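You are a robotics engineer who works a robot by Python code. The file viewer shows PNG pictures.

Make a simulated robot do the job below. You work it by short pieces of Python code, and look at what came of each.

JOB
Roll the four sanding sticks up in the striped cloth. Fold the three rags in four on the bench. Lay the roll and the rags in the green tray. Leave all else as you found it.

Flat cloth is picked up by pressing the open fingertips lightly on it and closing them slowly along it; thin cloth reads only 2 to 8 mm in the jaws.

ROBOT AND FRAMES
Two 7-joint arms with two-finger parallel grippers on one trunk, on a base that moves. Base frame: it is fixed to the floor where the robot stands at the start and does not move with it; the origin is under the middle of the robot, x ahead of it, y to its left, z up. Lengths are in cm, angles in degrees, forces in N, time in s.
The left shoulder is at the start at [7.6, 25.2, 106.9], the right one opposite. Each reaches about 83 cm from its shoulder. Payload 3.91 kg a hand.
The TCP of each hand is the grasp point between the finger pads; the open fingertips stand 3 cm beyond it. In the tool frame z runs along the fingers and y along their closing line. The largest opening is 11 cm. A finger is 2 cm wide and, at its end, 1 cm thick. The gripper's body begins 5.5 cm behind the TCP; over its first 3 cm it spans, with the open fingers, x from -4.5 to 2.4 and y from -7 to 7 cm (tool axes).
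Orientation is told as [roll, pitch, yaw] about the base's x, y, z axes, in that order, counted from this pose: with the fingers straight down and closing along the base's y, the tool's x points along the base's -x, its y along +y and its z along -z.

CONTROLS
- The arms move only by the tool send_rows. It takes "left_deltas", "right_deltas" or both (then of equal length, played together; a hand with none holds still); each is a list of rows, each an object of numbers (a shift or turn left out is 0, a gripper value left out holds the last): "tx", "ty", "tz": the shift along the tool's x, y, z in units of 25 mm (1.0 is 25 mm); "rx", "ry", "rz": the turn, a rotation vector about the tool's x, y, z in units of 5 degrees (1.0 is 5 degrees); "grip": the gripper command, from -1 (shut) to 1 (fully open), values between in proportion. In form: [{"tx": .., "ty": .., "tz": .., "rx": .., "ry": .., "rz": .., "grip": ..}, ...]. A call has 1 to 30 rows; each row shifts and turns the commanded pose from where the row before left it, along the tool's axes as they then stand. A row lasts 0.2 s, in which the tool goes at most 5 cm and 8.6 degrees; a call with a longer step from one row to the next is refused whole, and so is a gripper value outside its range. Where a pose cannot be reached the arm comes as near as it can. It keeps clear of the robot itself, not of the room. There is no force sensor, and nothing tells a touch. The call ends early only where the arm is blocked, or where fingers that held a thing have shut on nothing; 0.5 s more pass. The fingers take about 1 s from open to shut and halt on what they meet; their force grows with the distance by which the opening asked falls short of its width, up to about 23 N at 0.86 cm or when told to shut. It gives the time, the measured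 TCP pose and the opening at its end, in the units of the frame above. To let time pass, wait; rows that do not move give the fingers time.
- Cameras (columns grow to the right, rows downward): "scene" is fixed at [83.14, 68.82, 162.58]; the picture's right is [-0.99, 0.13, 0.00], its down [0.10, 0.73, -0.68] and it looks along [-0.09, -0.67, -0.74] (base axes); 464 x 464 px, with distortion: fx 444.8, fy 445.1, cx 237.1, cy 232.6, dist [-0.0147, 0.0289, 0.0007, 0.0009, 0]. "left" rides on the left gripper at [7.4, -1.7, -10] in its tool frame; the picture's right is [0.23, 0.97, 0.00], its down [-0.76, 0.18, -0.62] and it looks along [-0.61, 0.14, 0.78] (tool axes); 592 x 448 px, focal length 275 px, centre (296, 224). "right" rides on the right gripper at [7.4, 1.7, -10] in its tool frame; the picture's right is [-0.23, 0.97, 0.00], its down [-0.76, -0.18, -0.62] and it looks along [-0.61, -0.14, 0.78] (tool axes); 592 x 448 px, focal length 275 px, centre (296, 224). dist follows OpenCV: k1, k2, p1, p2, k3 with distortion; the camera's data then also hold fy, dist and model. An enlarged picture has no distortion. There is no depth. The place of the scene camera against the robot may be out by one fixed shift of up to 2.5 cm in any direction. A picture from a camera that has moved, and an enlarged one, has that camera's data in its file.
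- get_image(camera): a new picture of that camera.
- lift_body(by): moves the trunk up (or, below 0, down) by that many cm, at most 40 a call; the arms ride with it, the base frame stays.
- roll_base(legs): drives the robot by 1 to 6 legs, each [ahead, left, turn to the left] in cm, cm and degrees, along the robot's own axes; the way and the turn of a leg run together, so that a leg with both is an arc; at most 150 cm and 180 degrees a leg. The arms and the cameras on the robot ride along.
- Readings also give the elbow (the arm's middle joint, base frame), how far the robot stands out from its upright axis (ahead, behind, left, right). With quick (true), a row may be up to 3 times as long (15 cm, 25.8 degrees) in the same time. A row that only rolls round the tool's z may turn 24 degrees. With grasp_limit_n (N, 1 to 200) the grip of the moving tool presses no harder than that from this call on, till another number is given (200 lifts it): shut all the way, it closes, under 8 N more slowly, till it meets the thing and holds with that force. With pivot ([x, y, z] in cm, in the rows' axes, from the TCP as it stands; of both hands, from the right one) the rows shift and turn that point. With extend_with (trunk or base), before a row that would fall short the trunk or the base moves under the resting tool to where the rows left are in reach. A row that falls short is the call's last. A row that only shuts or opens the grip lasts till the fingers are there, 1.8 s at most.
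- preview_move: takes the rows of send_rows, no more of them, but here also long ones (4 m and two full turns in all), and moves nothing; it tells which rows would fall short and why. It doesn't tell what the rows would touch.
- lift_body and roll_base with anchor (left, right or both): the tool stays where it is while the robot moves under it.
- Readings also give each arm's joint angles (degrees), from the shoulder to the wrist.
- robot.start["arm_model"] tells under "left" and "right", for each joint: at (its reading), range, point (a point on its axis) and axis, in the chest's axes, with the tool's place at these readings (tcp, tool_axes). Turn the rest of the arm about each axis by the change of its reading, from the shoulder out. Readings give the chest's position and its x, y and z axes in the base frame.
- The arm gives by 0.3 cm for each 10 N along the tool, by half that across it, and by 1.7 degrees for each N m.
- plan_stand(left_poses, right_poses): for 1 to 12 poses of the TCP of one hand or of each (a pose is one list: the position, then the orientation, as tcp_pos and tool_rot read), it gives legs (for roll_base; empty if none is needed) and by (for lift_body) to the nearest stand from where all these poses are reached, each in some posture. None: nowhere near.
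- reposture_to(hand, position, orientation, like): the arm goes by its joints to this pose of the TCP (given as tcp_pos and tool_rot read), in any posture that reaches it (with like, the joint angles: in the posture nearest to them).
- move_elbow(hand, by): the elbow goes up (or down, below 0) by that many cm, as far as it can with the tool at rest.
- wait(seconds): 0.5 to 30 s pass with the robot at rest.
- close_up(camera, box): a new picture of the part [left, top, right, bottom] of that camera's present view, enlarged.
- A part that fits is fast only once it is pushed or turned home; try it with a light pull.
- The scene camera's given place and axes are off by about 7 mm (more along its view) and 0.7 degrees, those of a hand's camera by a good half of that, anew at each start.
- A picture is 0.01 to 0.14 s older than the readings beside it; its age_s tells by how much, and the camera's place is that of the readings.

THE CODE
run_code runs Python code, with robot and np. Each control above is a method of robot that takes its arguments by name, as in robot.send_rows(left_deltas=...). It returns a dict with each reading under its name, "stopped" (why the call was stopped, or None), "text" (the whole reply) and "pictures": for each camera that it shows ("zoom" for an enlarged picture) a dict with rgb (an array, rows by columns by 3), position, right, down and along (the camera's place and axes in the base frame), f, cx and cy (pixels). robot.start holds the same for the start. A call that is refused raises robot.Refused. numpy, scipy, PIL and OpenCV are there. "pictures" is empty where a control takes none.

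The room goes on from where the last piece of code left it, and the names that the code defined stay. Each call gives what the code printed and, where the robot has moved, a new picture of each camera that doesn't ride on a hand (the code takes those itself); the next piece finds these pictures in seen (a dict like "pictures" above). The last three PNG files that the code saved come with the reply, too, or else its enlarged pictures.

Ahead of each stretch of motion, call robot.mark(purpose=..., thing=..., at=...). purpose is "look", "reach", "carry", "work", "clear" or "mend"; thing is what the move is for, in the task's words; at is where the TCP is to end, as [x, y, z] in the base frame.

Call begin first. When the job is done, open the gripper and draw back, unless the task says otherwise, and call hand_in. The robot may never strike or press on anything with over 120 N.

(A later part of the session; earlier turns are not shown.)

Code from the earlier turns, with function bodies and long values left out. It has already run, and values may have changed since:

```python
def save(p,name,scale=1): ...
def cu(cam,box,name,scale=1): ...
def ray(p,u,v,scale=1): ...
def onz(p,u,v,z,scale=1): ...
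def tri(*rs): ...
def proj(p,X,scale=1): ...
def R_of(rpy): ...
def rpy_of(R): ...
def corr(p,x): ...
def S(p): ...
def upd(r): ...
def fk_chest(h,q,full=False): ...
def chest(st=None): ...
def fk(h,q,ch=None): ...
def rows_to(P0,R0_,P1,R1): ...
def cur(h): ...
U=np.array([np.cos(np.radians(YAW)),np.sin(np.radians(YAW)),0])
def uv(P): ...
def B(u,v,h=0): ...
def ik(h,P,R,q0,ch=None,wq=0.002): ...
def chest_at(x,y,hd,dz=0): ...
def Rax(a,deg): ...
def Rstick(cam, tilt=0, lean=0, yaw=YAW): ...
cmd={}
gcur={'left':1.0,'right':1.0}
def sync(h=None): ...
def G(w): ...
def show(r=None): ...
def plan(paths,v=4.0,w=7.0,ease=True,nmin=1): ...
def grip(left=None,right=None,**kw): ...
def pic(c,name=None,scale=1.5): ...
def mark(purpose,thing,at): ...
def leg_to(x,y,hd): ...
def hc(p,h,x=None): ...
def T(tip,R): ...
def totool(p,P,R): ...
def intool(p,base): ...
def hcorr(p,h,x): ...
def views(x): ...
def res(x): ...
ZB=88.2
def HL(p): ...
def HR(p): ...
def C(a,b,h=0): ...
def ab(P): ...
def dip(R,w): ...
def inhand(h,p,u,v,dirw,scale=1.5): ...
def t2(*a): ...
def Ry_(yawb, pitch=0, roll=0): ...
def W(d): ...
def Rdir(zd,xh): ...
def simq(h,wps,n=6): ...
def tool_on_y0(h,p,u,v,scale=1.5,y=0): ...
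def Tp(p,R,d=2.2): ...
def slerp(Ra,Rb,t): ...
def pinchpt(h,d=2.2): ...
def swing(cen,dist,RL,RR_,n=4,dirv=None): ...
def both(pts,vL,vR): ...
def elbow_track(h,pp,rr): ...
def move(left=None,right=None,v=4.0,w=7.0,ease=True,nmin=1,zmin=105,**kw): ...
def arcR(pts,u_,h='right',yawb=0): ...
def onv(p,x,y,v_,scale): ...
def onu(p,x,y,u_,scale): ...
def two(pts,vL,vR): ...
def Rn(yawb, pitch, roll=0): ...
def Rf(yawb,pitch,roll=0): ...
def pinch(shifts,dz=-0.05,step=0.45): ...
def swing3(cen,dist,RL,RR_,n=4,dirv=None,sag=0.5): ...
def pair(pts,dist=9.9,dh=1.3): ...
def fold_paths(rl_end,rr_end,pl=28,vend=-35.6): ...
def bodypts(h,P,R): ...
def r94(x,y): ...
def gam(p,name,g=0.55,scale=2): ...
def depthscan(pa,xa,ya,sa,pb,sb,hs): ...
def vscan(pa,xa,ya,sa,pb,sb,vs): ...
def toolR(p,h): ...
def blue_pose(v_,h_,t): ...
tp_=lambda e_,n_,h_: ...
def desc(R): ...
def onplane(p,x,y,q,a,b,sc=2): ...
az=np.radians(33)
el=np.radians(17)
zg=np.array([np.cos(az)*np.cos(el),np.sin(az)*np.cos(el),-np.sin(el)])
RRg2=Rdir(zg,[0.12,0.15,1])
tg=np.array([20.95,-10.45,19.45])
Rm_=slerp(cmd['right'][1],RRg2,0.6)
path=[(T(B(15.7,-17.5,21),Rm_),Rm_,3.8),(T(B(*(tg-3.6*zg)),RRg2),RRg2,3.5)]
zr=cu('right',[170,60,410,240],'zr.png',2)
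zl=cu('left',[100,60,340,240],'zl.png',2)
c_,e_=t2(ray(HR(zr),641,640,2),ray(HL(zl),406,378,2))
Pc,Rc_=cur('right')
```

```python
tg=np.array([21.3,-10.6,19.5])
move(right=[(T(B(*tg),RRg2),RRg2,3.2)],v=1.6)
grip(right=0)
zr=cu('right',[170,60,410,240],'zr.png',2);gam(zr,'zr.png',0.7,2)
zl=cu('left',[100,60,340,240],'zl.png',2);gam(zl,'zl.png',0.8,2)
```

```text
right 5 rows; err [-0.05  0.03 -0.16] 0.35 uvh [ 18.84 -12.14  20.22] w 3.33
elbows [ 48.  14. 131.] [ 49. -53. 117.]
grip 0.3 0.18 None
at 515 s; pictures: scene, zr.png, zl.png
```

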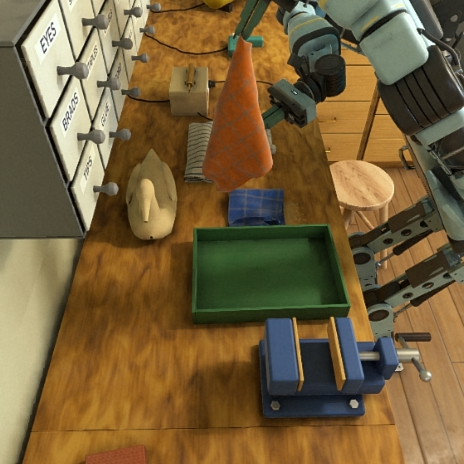

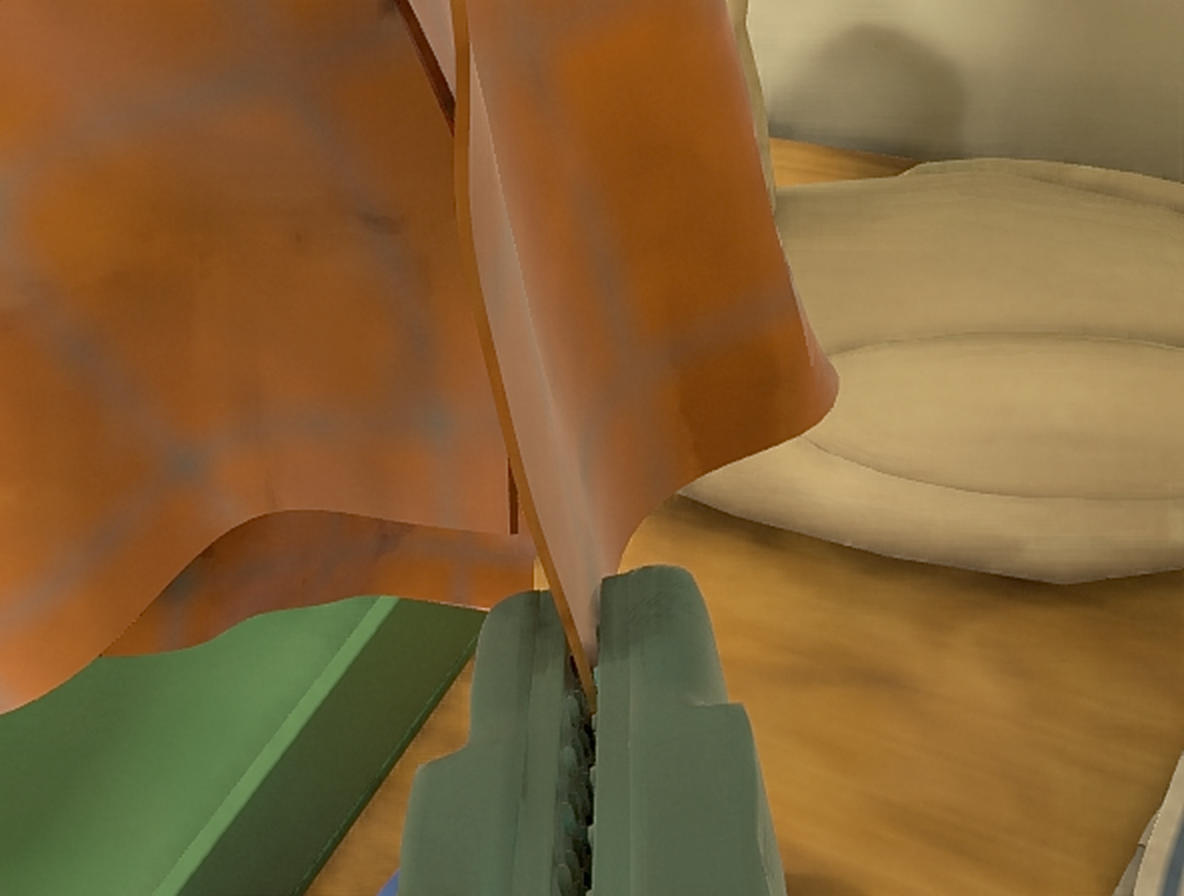

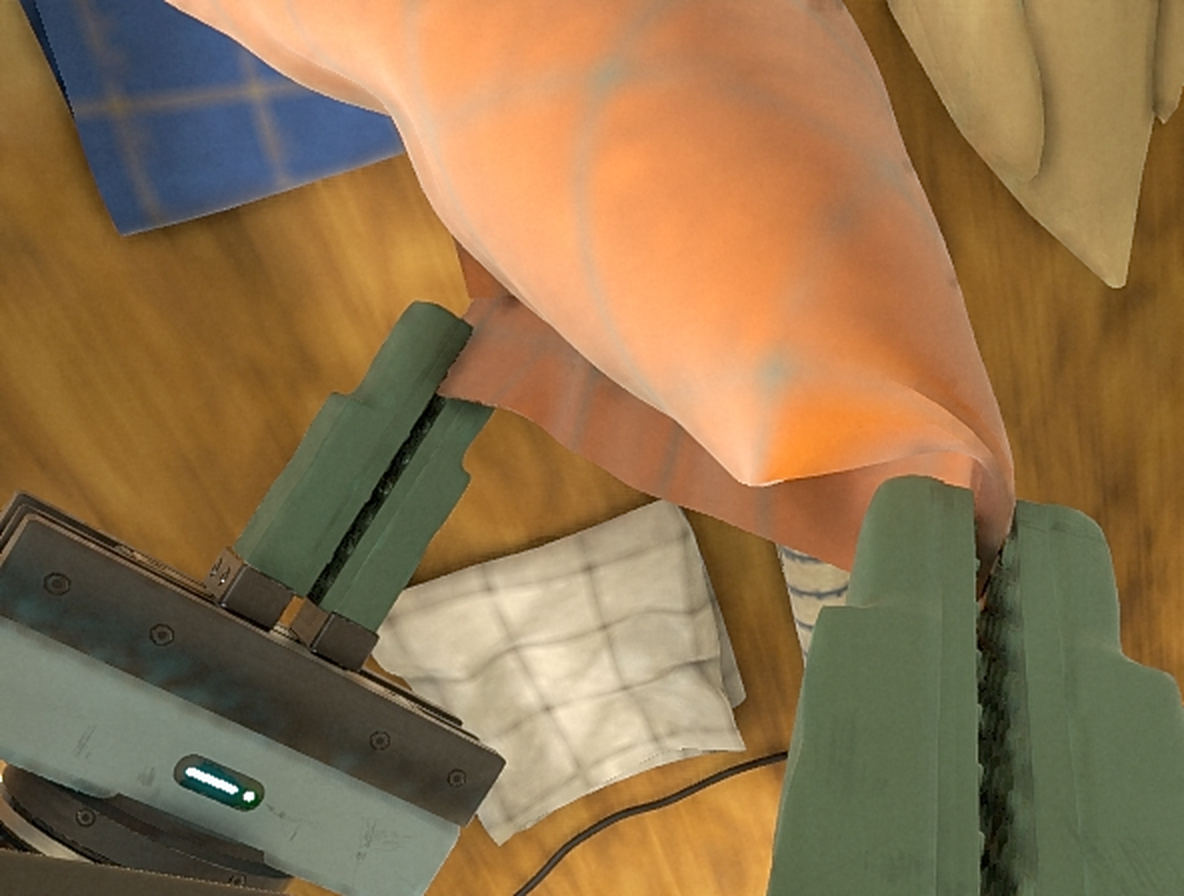

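```python
Pl=cur('left')[0]-13*U
mark('carry','orange rag',Pl)
c_l={h:(cmd[h][0]-cur(h)[0],cur(h)[1].T@cmd[h][1]) for h in cmd}
r=upd(robot.roll_base(legs=[[-13,0,0]]))
print(r['stopped'])
g0=dict(gcur)
sync();gcur.update(g0)
show()
L131=pic('left','l.png');R131=pic('right','r.png')
```

```text
None
left uvh [10.4  -6.5  44.27] xyz [56.58, -7.65, 132.47] rot [25.2, 4.4, -117.8] w 0.3 q [167, 18, -85, 61, -74, 105, 116] elb [ 36.  15. 131.]
right uvh [  6.   -12.26  20.19] xyz [51.55, -12.87, 108.39] rot [9.9, 72.7, -143.0] w 0.18 q [140, 21, -94, 126, -149, 69, 89] elb [ 36. -52. 117.]
t 517.2 base [1.83, -13.85, -6.1] chest [7.77, -14.25, 108.27] stopped None
at 518 s; pictures: scene, l.png, r.png
```

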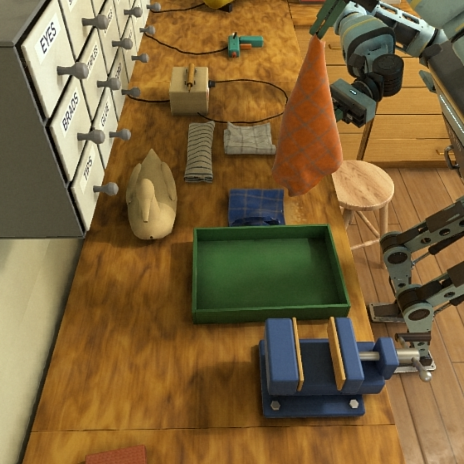

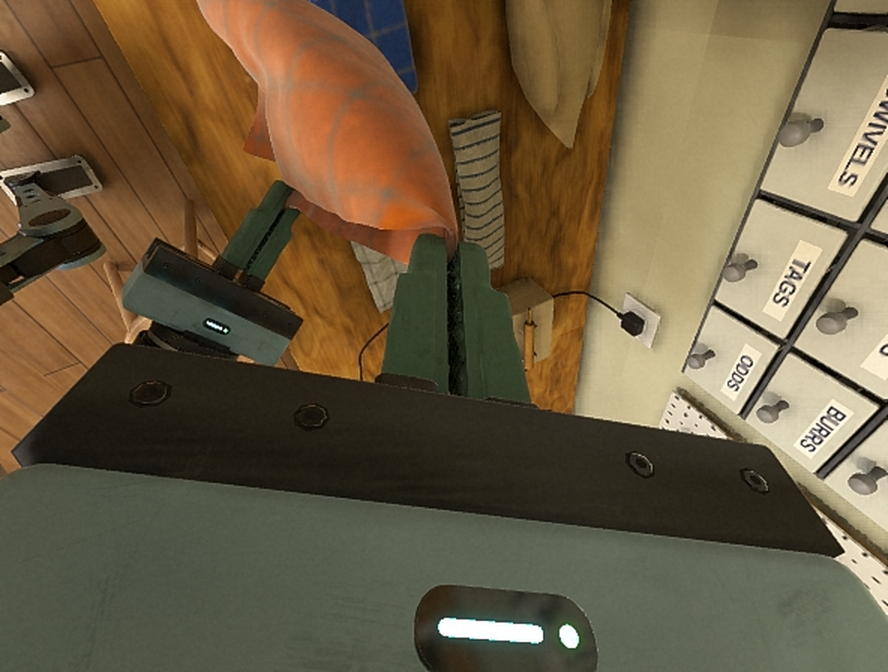

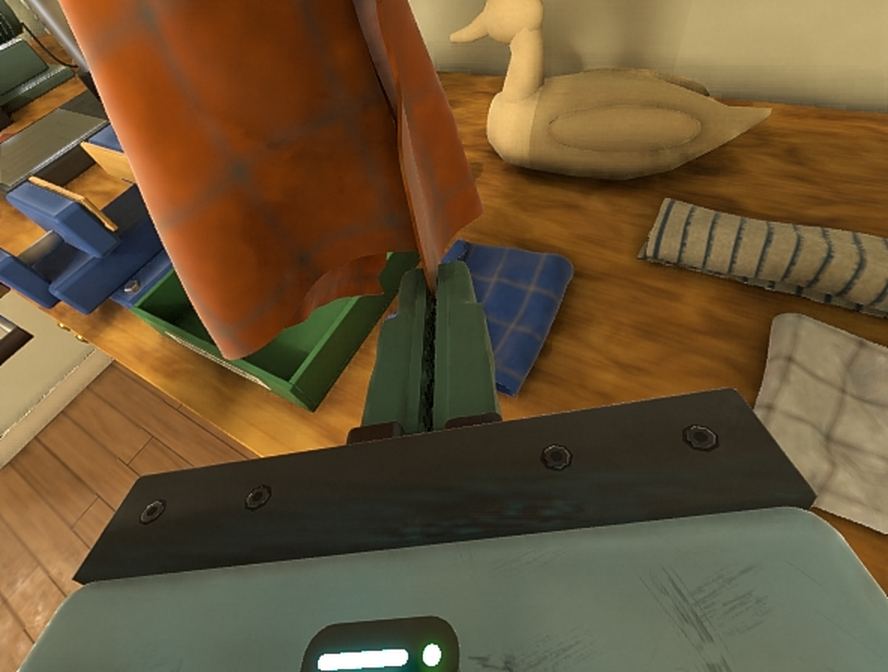

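```python
RLs3=Rdir([0.05,-0.8,-0.6],[0.07,0.6,-0.8]);RRs3=Rdir([0.13,0.17,-0.98],[-0.03,0.99,0.17])
print(np.linalg.norm(pinchpt('left',3)-pinchpt('right',3)))
wl,wr=swing3(B(2.5,-26,30),21.9,RLs3,RRs3,n=4,sag=0.6)
for a,b in zip(wl,wr): print(uv(a[0]+3*a[1][:,2]).round(1),uv(b[0]+3*b[1][:,2]).round(1))
ok=move(left=wl,right=wr,dry=True)
if ok:
    mark('work','orange rag',wl[-1][0])
    move(left=wl,right=wr,v=3,w=6)
    L132=pic('left','l.png');R132=pic('right','r.png');show()
    zs_=cu('scene',[240,20,400,180],'zs.png',2)
```

```text
22.830104497494084
[ 9.5 -7.5 39.8] [  6.8 -18.6  20.8]
[ 7.3 -9.  37.1] [  5.2 -25.7  23.3]
[  4.9 -11.5  33.8] [  3.8 -31.9  26.4]
[  2.5 -15.1  30. ] [  2.5 -37.   30. ]
left elbow min z 117.4 end [ 39.  28. 117.] q [142.  42. -74. 103. -50.  64. 155.]
right elbow min z 118.7 end [ 26. -61. 124.] q [158.  41. -81.  94. -59. 106. -27.]
PREVIEW 14 rows: every row is in reach
left 16 rows; err [-0.12 -0.04  0.08] 0.27 uvh [  2.24 -12.71  31.88] w 0.3
right 16 rows; err [-0.03  0.02  0.1 ] 0.2 uvh [  2.08 -37.44  33.03] w 0.18
elbows [ 39.  28. 117.] [ 26. -61. 123.]
left uvh [  2.24 -12.71  31.88] xyz [47.76, -12.88, 120.08] rot [7.9, -52.8, -102.8] w 0.3 q [142, 42, -72, 103, -51, 64, 156] elb [ 39.  28. 117.]
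right uvh [  2.08 -37.44  33.03] xyz [44.76, -37.43, 121.23] rot [7.8, 9.8, -94.9] w 0.18 q [156, 41, -79, 94, -60, 107, -27] elb [ 26. -61. 123.]
t 525.4 base [1.81, -13.85, -6.1] chest [7.69, -14.25, 108.3] stopped None
at 527 s; pictures: scene, l.png, r.png, zs.png
```

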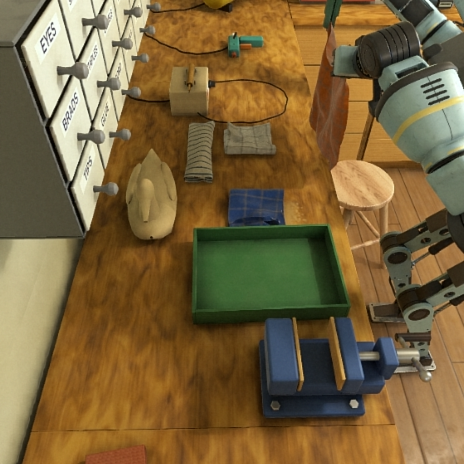

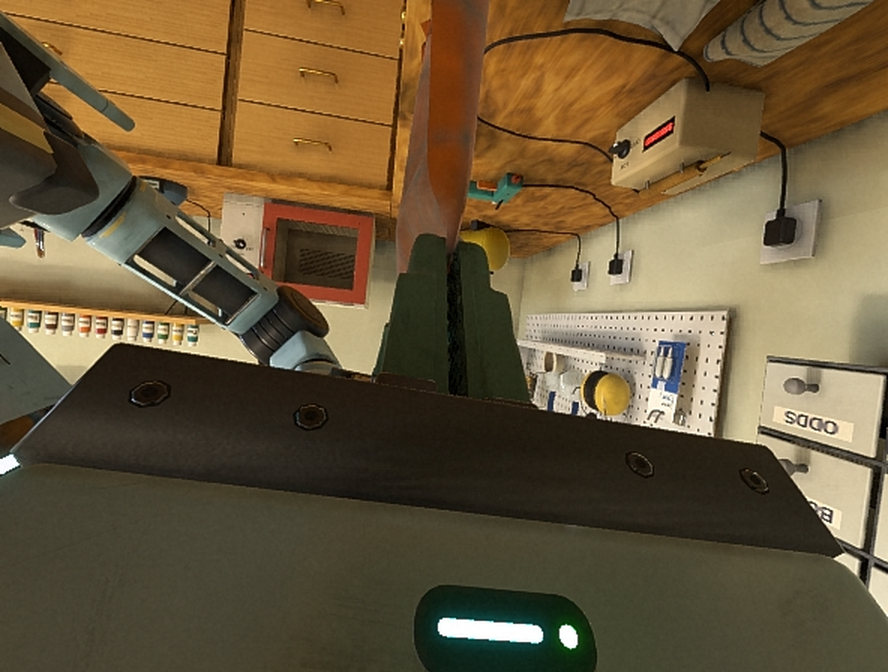

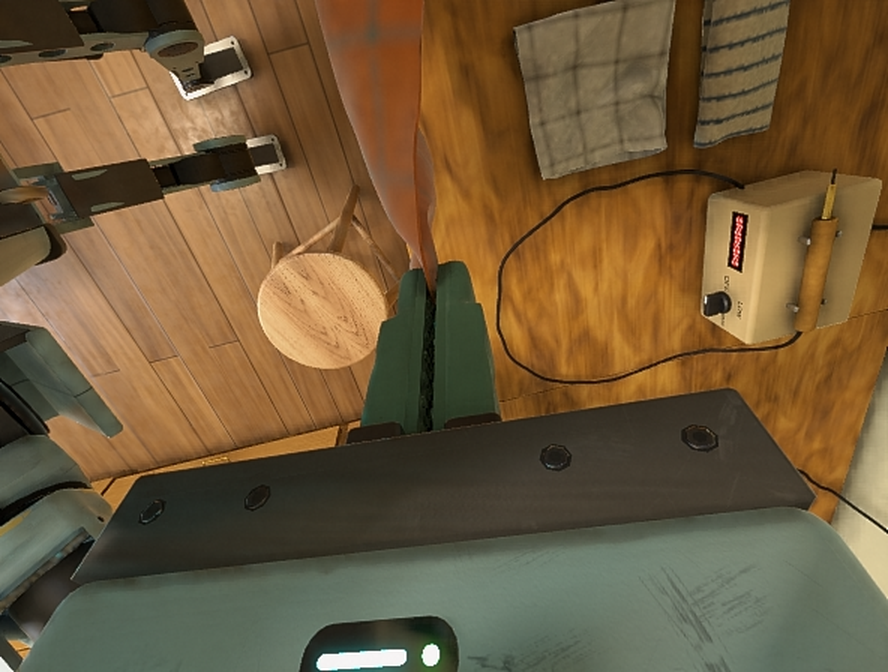

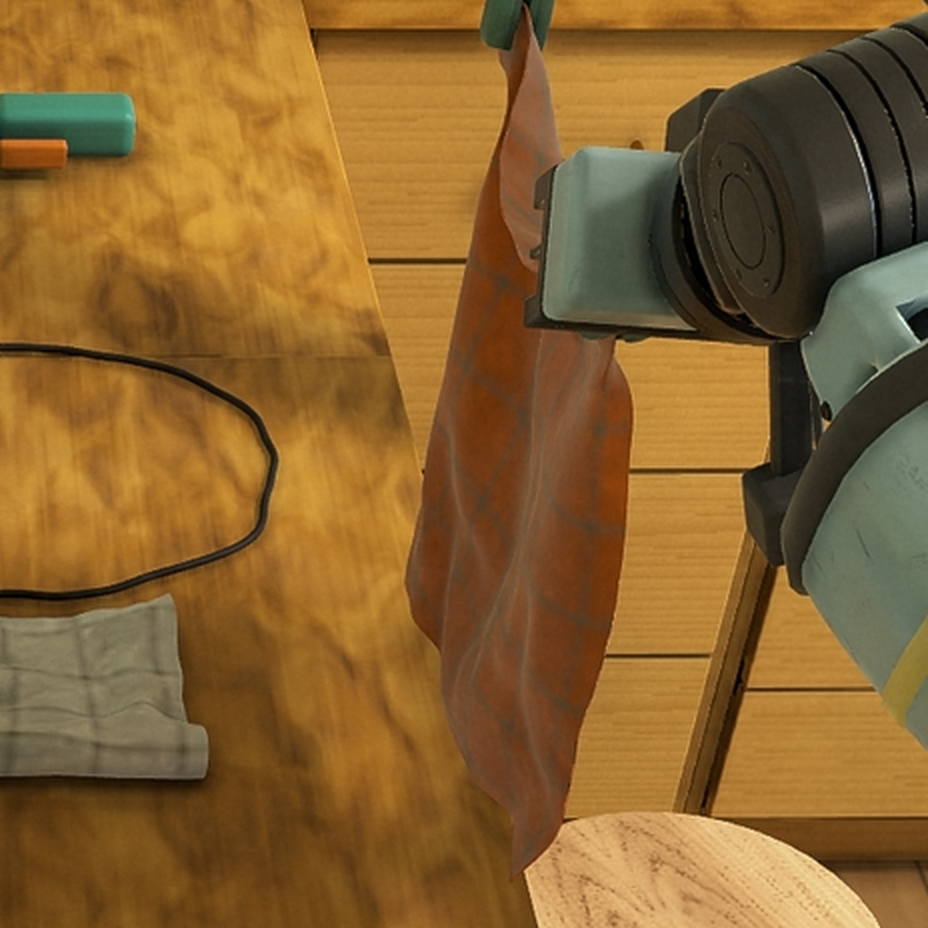

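```python
seq=[(-2.5,27),(-2.5,23.3),(5,20.2),(12.5,15.3),(17.4,12.4)]
wl=[];wr=[]
for (u_,h_) in seq:
    wl.append((T(B(u_,-15.0,h_+0.3),RLs3),RLs3));wr.append((T(B(u_,-36.9,h_-0.3),RRs3),RRs3))
ok=move(left=wl,right=wr,dry=True)
print(bodypts('left',*wl[-1])[:,2].min())
if ok:
    mark('work','orange rag',wl[-1][0])
    move(left=wl,right=wr,v=2.2,w=6)
    L133=pic('left','l.png');R133=pic('right','r.png');show()
    zs_=cu('scene',[220,80,360,220],'zs.png',2)
```

```text
left elbow min z 108.0 end [ 43.  23. 108.] q [122.  33. -78.  80. -56.  61. 128.]
right elbow min z 115.0 end [ 32. -60. 115.] q [137.  36. -89.  82. -78.  89. -43.]
PREVIEW 11 rows: every row is in reach
11.439657400464284
left 17 rows; err [-0.13 -0.04 -0.03] 0.33 uvh [ 17.13 -12.66  14.47] w 0.3
right 17 rows; err [ 0.04 -0.01  0.03] 0.13 uvh [ 17.05 -37.42  15.06] w 0.18
elbows [ 43.  23. 108.] [ 32. -59. 115.]
left uvh [ 17.13 -12.66  14.47] xyz [62.56, -14.54, 102.67] rot [8.0, -53.0, -103.3] w 0.3 q [122, 33, -78, 81, -56, 61, 128] elb [ 43.  23. 108.]
right uvh [ 17.05 -37.42  15.06] xyz [59.64, -39.13, 103.26] rot [7.8, 9.5, -94.9] w 0.18 q [137, 36, -89, 82, -78, 90, -43] elb [ 32. -59. 115.]
t 531.4 base [1.81, -13.85, -6.1] chest [7.71, -14.24, 108.26] stopped None
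at 532 s; pictures: scene, l.png, r.png, zs.png
```

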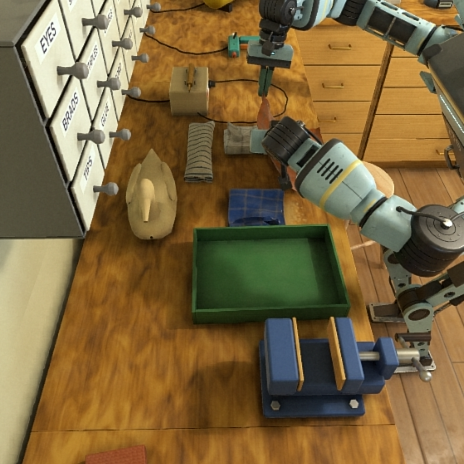

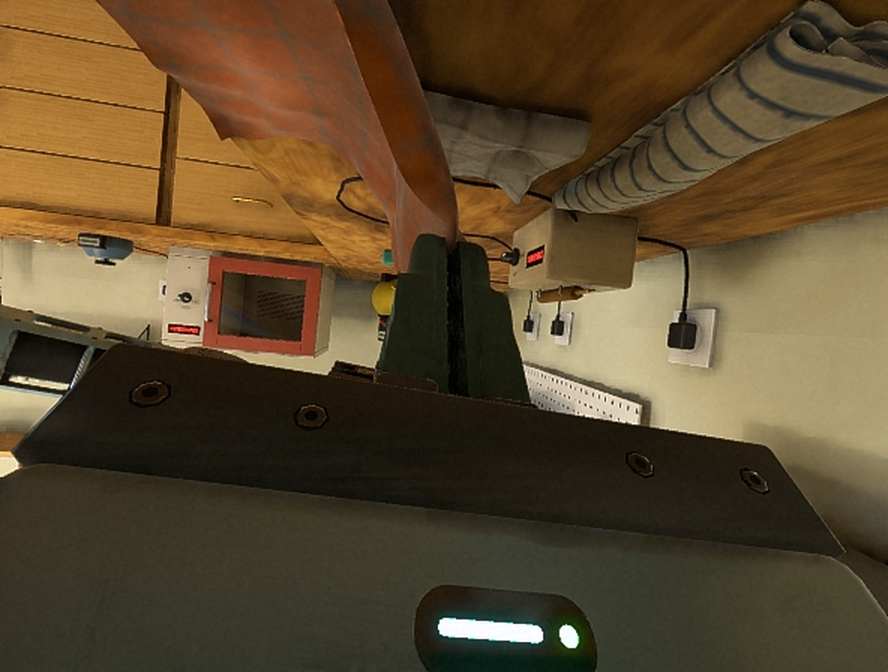

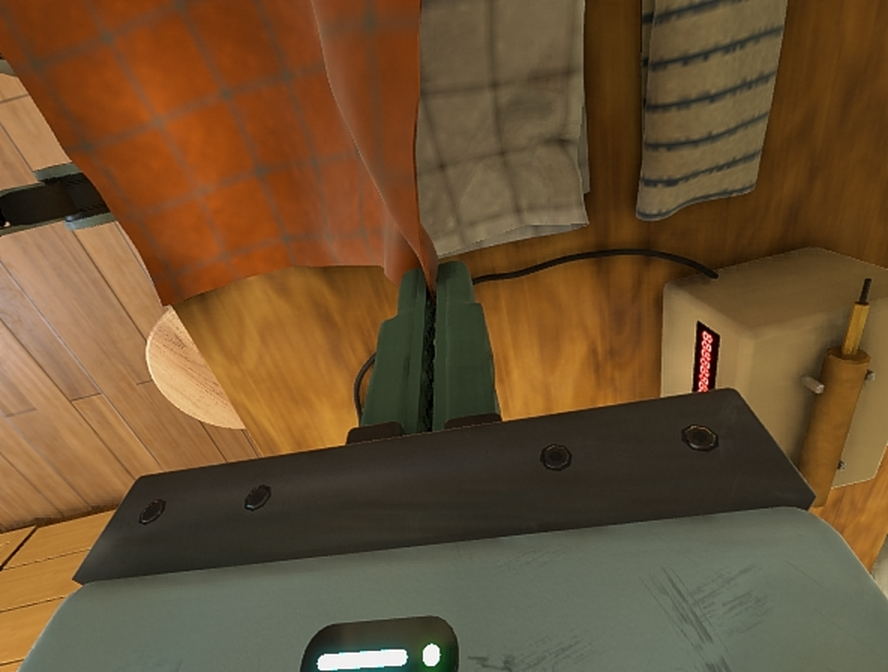

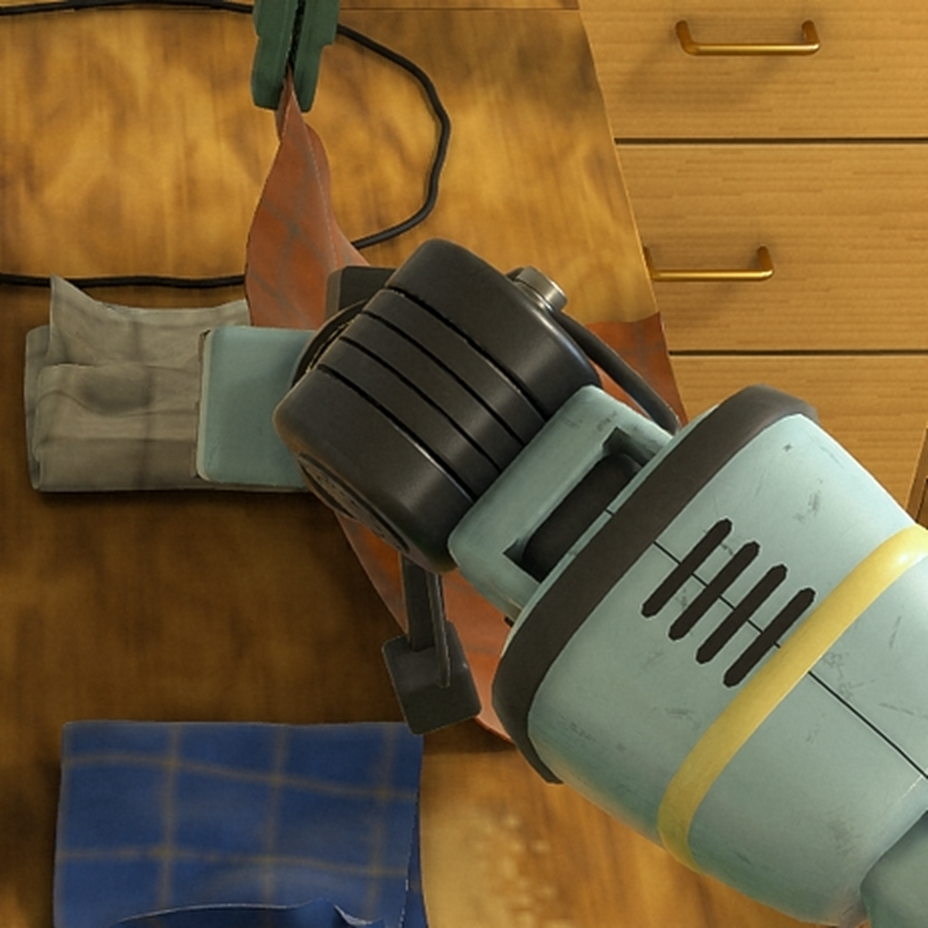

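```python
for xy in [(163,306),(110,212),(60,138),(0,48),(290,267),(383,266)]:
    print(xy,uv(onz(HR(R133),*xy,ZB+0.15,1.5)).round(2))
print('bench edge',[uv(onz(HR(R133),*xy,ZB,1.5)).round(2).tolist() for xy in [(173,308),(255,450)]])
print('bench edge scene',[uv(onz(S(zs_),*xy,ZB,2)).round(2).tolist() for xy in [(600,100),(656,310)]], uv(onz(S(zs_),661,313,ZB,2)).round(2))
print('left cam',[uv(onz(HL(L133),*xy,ZB+0.15,1.5)).round(2).tolist() for xy in [(221,140),(165,70),(98,0),(231,139)]])
print('left side edge (scene)',uv(onz(S(zs_),512,742,ZB+0.3,2)).round(2))
print('grey',[uv(onz(S(zs_),*xy,ZB+0.5,2)).round(2).tolist() for xy in [(35,490),(300,488),(27,330)]],'blue',[uv(onz(S(zs_),*xy,ZB+0.5,2)).round(2).tolist() for xy in [(65,724),(421,735),(427,920)]])
zr=cu('right',[0,0,300,225],'zr.png',2);gam(zr,'zr.png',0.7,2)
zl=cu('left',[40,0,340,225],'zl.png',2);gam(zl,'zl.png',0.7,2)
```

```text
(163, 306) [ -0.35 -38.18   0.15]
(110, 212) [ -0.14 -32.1    0.15]
(60, 138) [ -0.42 -28.05   0.15]
(0, 48) [ -0.66 -23.92   0.15]
(290, 267) [  8.43 -37.74   0.15]
(383, 266) [ 14.16 -39.14   0.15]
bench edge [[0.08, -38.51, 0.0], [-0.09, -51.26, 0.0]]
bench edge scene [[-0.02, -57.24, 0.0], [-0.09, -39.71, 0.0]] [ -0.28 -39.48   0.  ]
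left cam [[-1.46, -41.85, 0.15], [-0.68, -30.68, 0.15], [-0.87, -24.67, 0.15], [-0.36, -41.22, 0.15]]
left side edge (scene) [  9.71 -11.27   0.3 ]
grey [[27.56, -26.55, 0.5], [16.68, -26.54, 0.5], [27.81, -37.78, 0.5]] blue [[26.55, -12.3, 0.5], [13.15, -11.49, 0.5], [13.88, -1.81, 0.5]]
at 532 s; pictures: zr.png, zl.png
```

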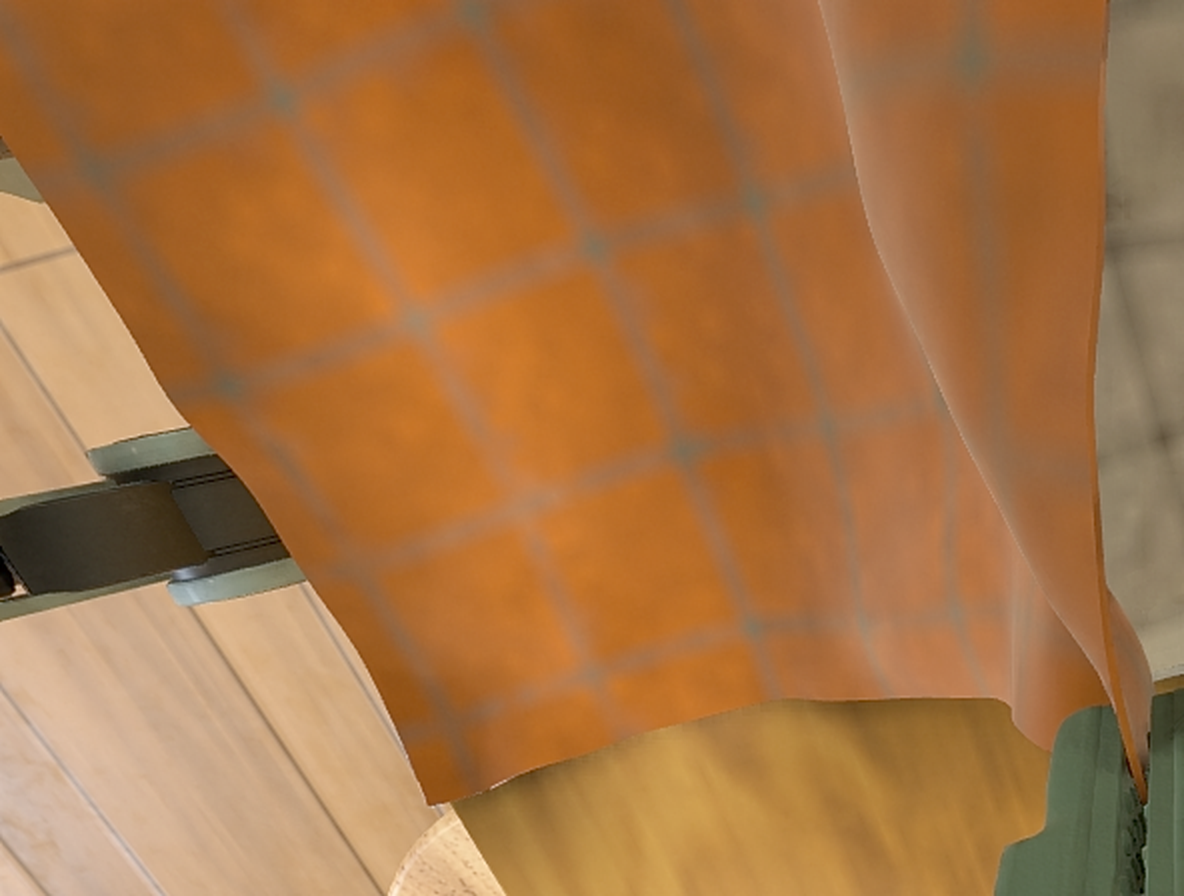

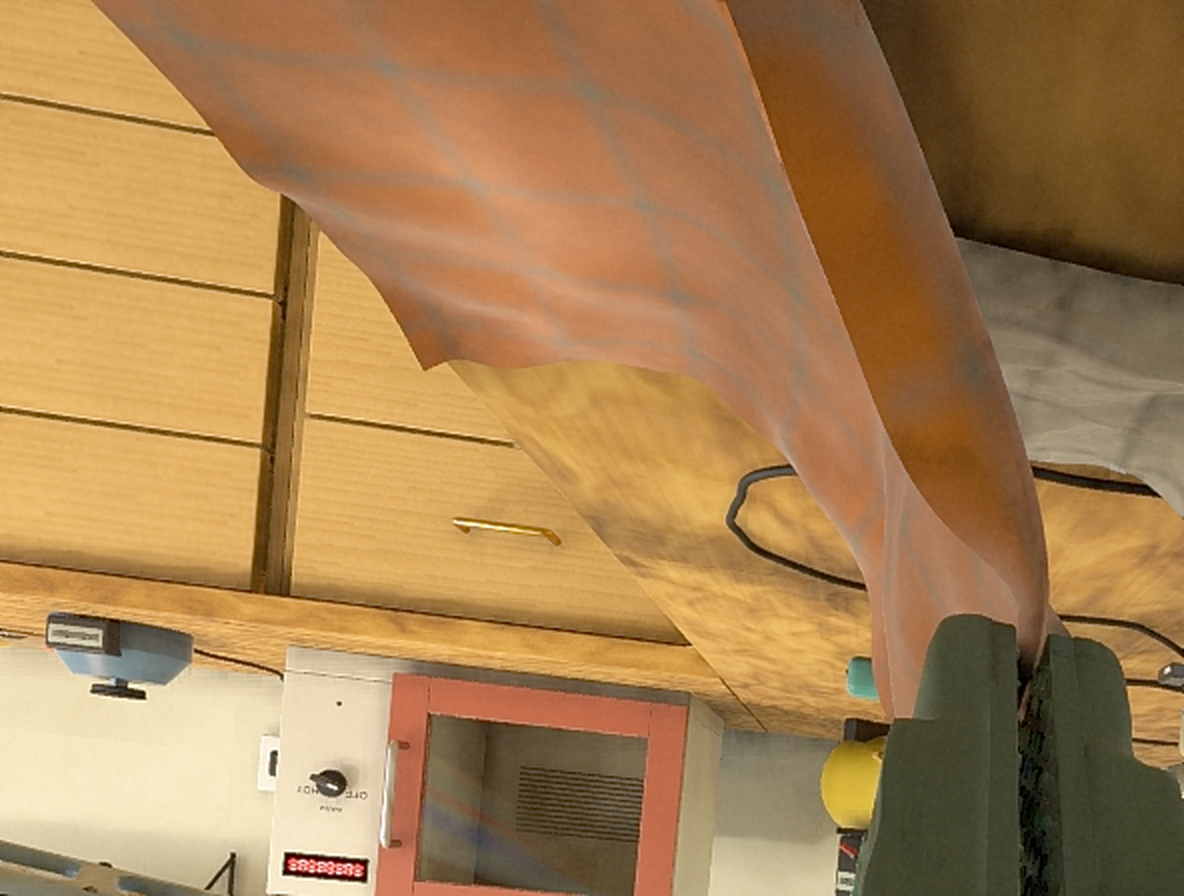

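```python
RLe3=Ry_(180,6,-37);RRe3=Rdir([0.5,0.06,-0.86],[-0.03,1.0,0.05])
seq=[((19.0,18.6),12.3,0.0),((14.3,14.3),11,0.3),((9.5,9.9),8,0.65),((5.6,6.3),4.5,0.92)]
wl=[];wr=[]
for (uL,uR),h_,t in seq:
    Rl_=slerp(RLs3,RLe3,t);Rr_=slerp(RRs3,RRe3,t)
    wl.append((T(B(uL,-14.9,h_+0.3),Rl_),Rl_));wr.append((T(B(uR,-36.9,h_-0.3),Rr_),Rr_))
for a in wl: print(bodypts('left',*a)[:,2].min().round(1))
ok=move(left=wl,right=wr,dry=True)
if ok:
    mark('work','orange rag',wl[-1][0])
    move(left=wl,right=wr,v=1.8,w=6)
    L134=pic('left');R134=pic('right');gam(L134,'l.png',0.7,2);gam(R134,'r.png',0.7,2);show()
    zs_=cu('scene',[220,80,360,220],'zs.png',2)
```

```text
11.3
11.1
9.7
7.1
left elbow min z 105.9 end [ 41.  27. 106.] q [118.  41. -80. 112. -80.  61.  73.]
right elbow min z 111.8 end [ 26. -66. 112.] q [ 134.   52.  -95.  131. -108.   80.   -9.]
PREVIEW 15 rows: every row is in reach
left 17 rows; err [-0.08 -0.   -0.05] 0.43 uvh [  5.33 -13.06   7.11] w 0.3
right 17 rows; err [0.05 0.07 0.02] 0.27 uvh [  4.92 -37.03   6.85] w 0.18
elbows [ 41.  27. 106.] [ 26. -66. 113.]
left uvh [  5.33 -13.06   7.11] xyz [50.79, -13.59, 95.31] rot [38.5, 0.4, 178.5] w 0.3 q [118, 41, -80, 112, -80, 61, 73] elb [ 41.  27. 106.]
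right uvh [  4.92 -37.03   6.85] xyz [47.63, -37.35, 95.05] rot [28.3, 3.5, -94.5] w 0.18 q [136, 52, -97, 131, -108, 79, -9] elb [ 26. -66. 113.]
t 535.5 base [1.81, -13.85, -6.1] chest [7.72, -14.24, 108.26] stopped None
at 536 s; pictures: scene, l.png, r.png, zs.png
```

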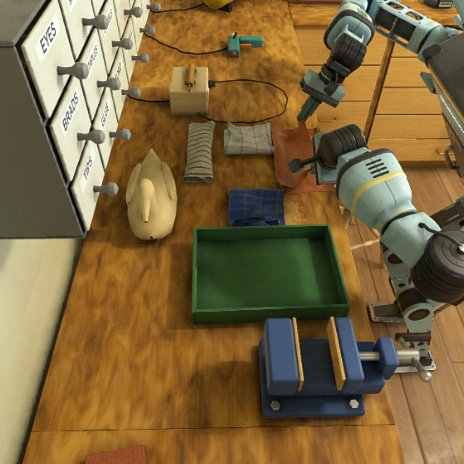

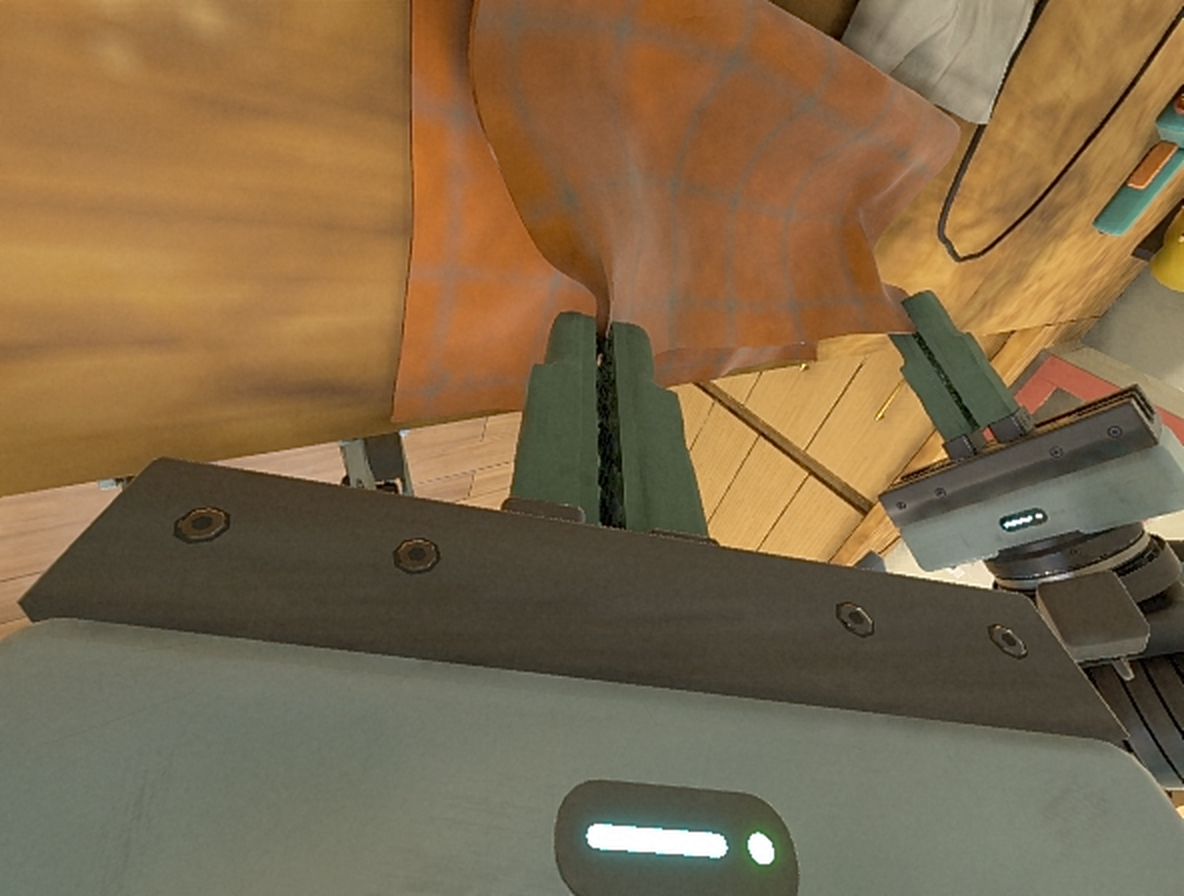

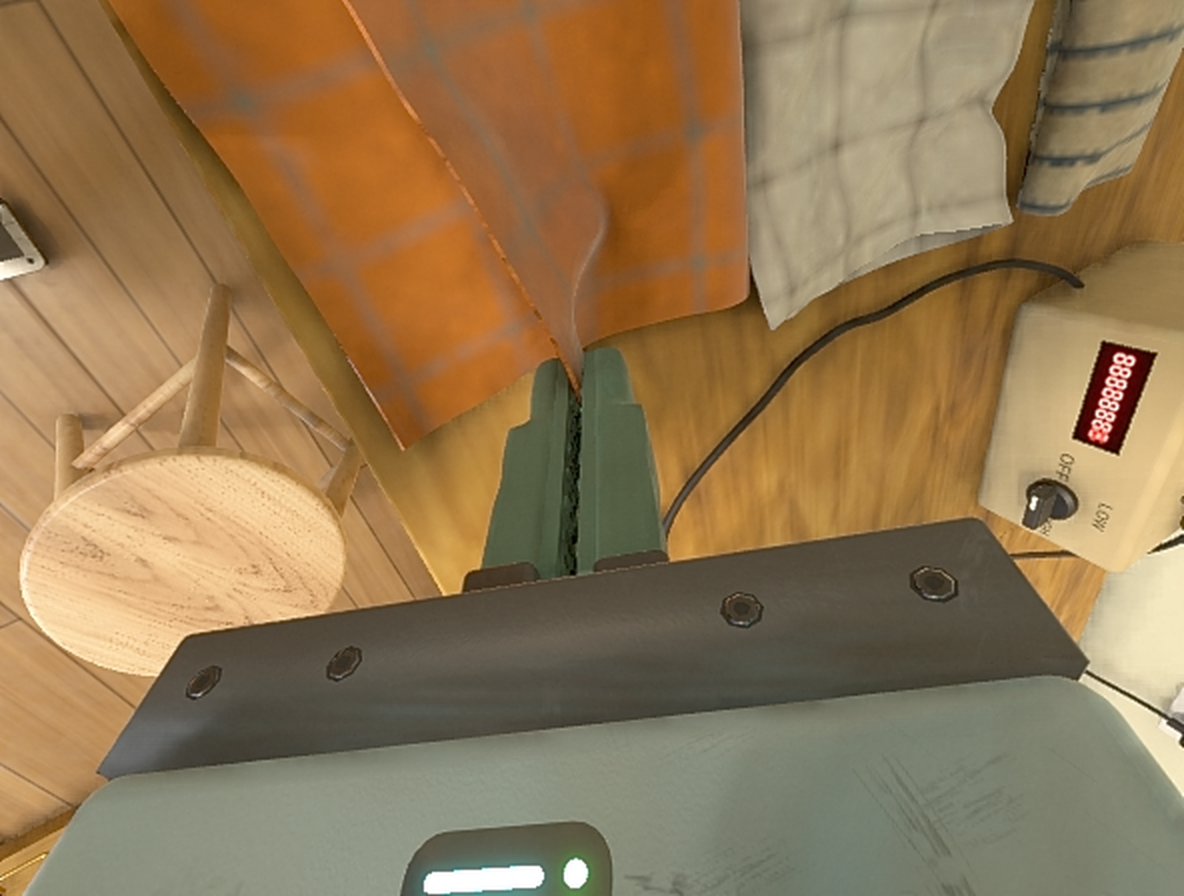

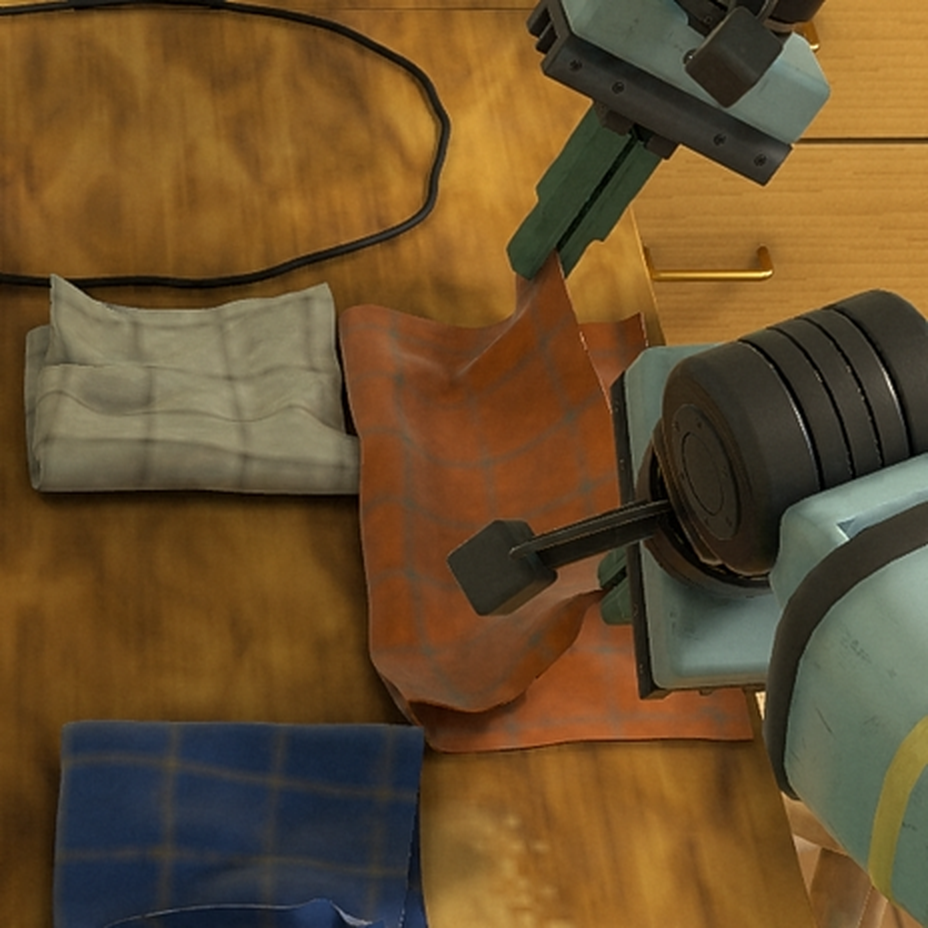

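```python
print('R corner',t2(ray(HR(R134),403,449,2),ray(S(zs_),640,313,2)),uv(onz(HR(R134),403,449,ZB+0.15,2)).round(2))
print('L corner',t2(ray(HL(L134),392,422,2),ray(S(zs_),753,739,2)),uv(onz(HL(L134),392,422,ZB+0.15,2)).round(2))
print('L side',[uv(onz(HL(L134),*xy,ZB+0.15,2)).round(2).tolist() for xy in [(410,240),(411,10)]])
print('R side',[uv(onz(HR(R134),*xy,ZB+0.15,2)).round(2).tolist() for xy in [(530,370),(740,305)]])
print('edge',[uv(onz(HR(R134),*xy,ZB+0.15,2)).round(2).tolist() for xy in [(243,190),(170,95)]])
for h in('left','right'): print(h,uv(cur(h)[0]+3*cur(h)[1][:,2]))
zl=cu('left',[230,90,390,210],'zl.png',2);gam(zl,'zl.png',0.7,2)
```

```text
R corner (array([  1.11, -37.95,   1.08]), [0.08, 0.08]) [  1.15 -38.44   0.15]
L corner (array([  0.35, -11.83,  -0.07]), [0.1, 0.1]) [  0.41 -11.8    0.15]
L side [[6.33, -11.74, 0.15], [11.13, -11.22, 0.15]]
R side [[6.0, -37.64, 0.15], [14.84, -38.61, 0.15]]
edge [[0.61, -30.36, 0.15], [0.21, -28.28, 0.15]]
left [  5.51 -14.92   4.76]
right [  6.33 -36.82   4.21]
at 536 s; pictures: zl.png
```

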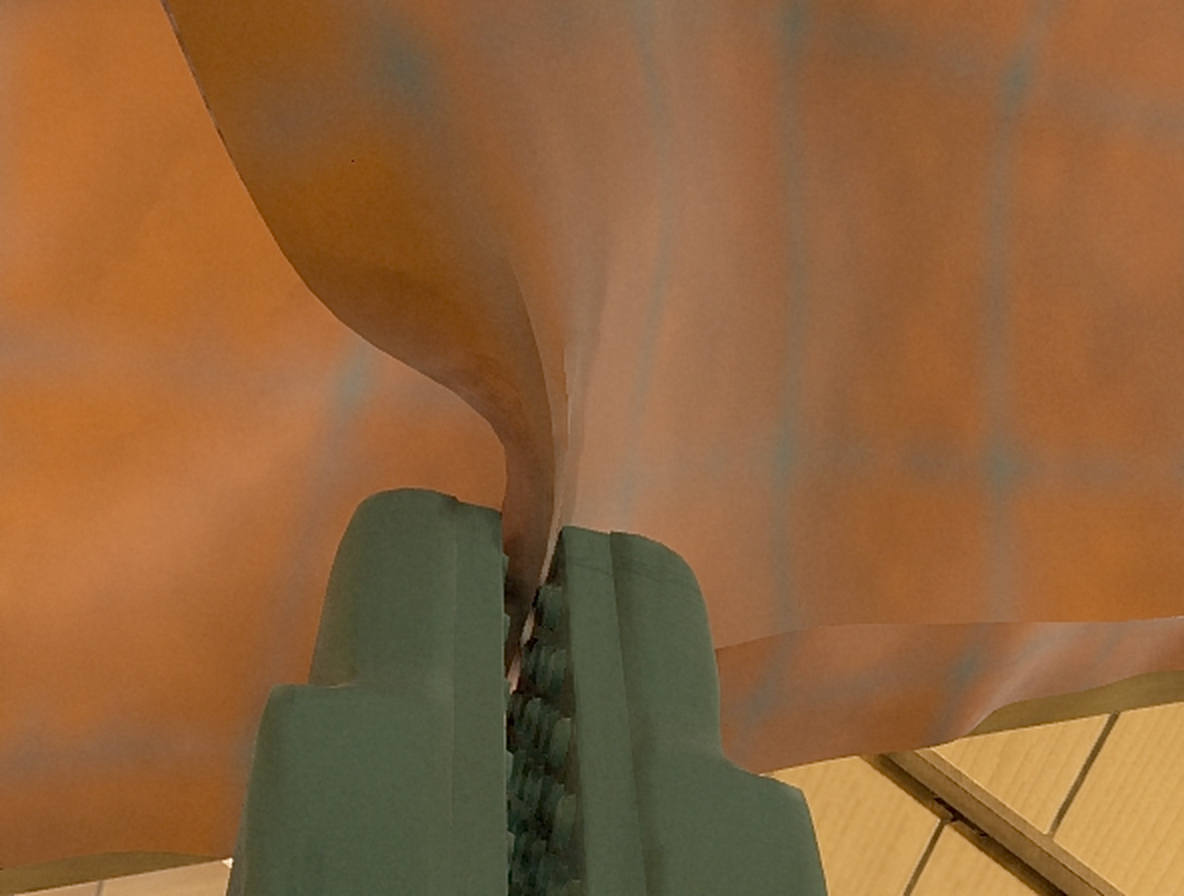

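```python
RLe4=Ry_(180,6,-27)
wl=[(T(B(3.0,-14.7,2.9),slerp(cmd['left'][1],RLe4,0.6)),slerp(cmd['left'][1],RLe4,0.6)),(T(B(1.7,-14.5,1.7),RLe4),RLe4)]
wr=[(T(B(4.2,-36.8,2.5),RRe3),RRe3),(T(B(2.8,-36.7,1.4),RRe3),RRe3)]
ok=move(left=wl,right=wr,dry=True)
mark('work','orange rag',wl[-1][0])
move(left=wl,right=wr,v=1.3,w=5,zmin=104)
L135=pic('left');R135=pic('right');gam(L135,'l.png',0.7,2);gam(R135,'r.png',0.7,2)
zs_=cu('scene',[220,80,360,220],'zs.png',2)
```

```text
PREVIEW 4 rows: every row is in reach
left 6 rows; err [-0.06  0.04  0.  ] 0.38 uvh [  1.35 -13.1    4.36] w 0.3
right 6 rows; err [0.05 0.04 0.04] 0.23 uvh [  1.34 -36.84   4.03] w 0.18
elbows [ 42.  26. 107.] [ 26. -66. 111.]
at 537 s; pictures: scene, l.png, r.png, zs.png
```

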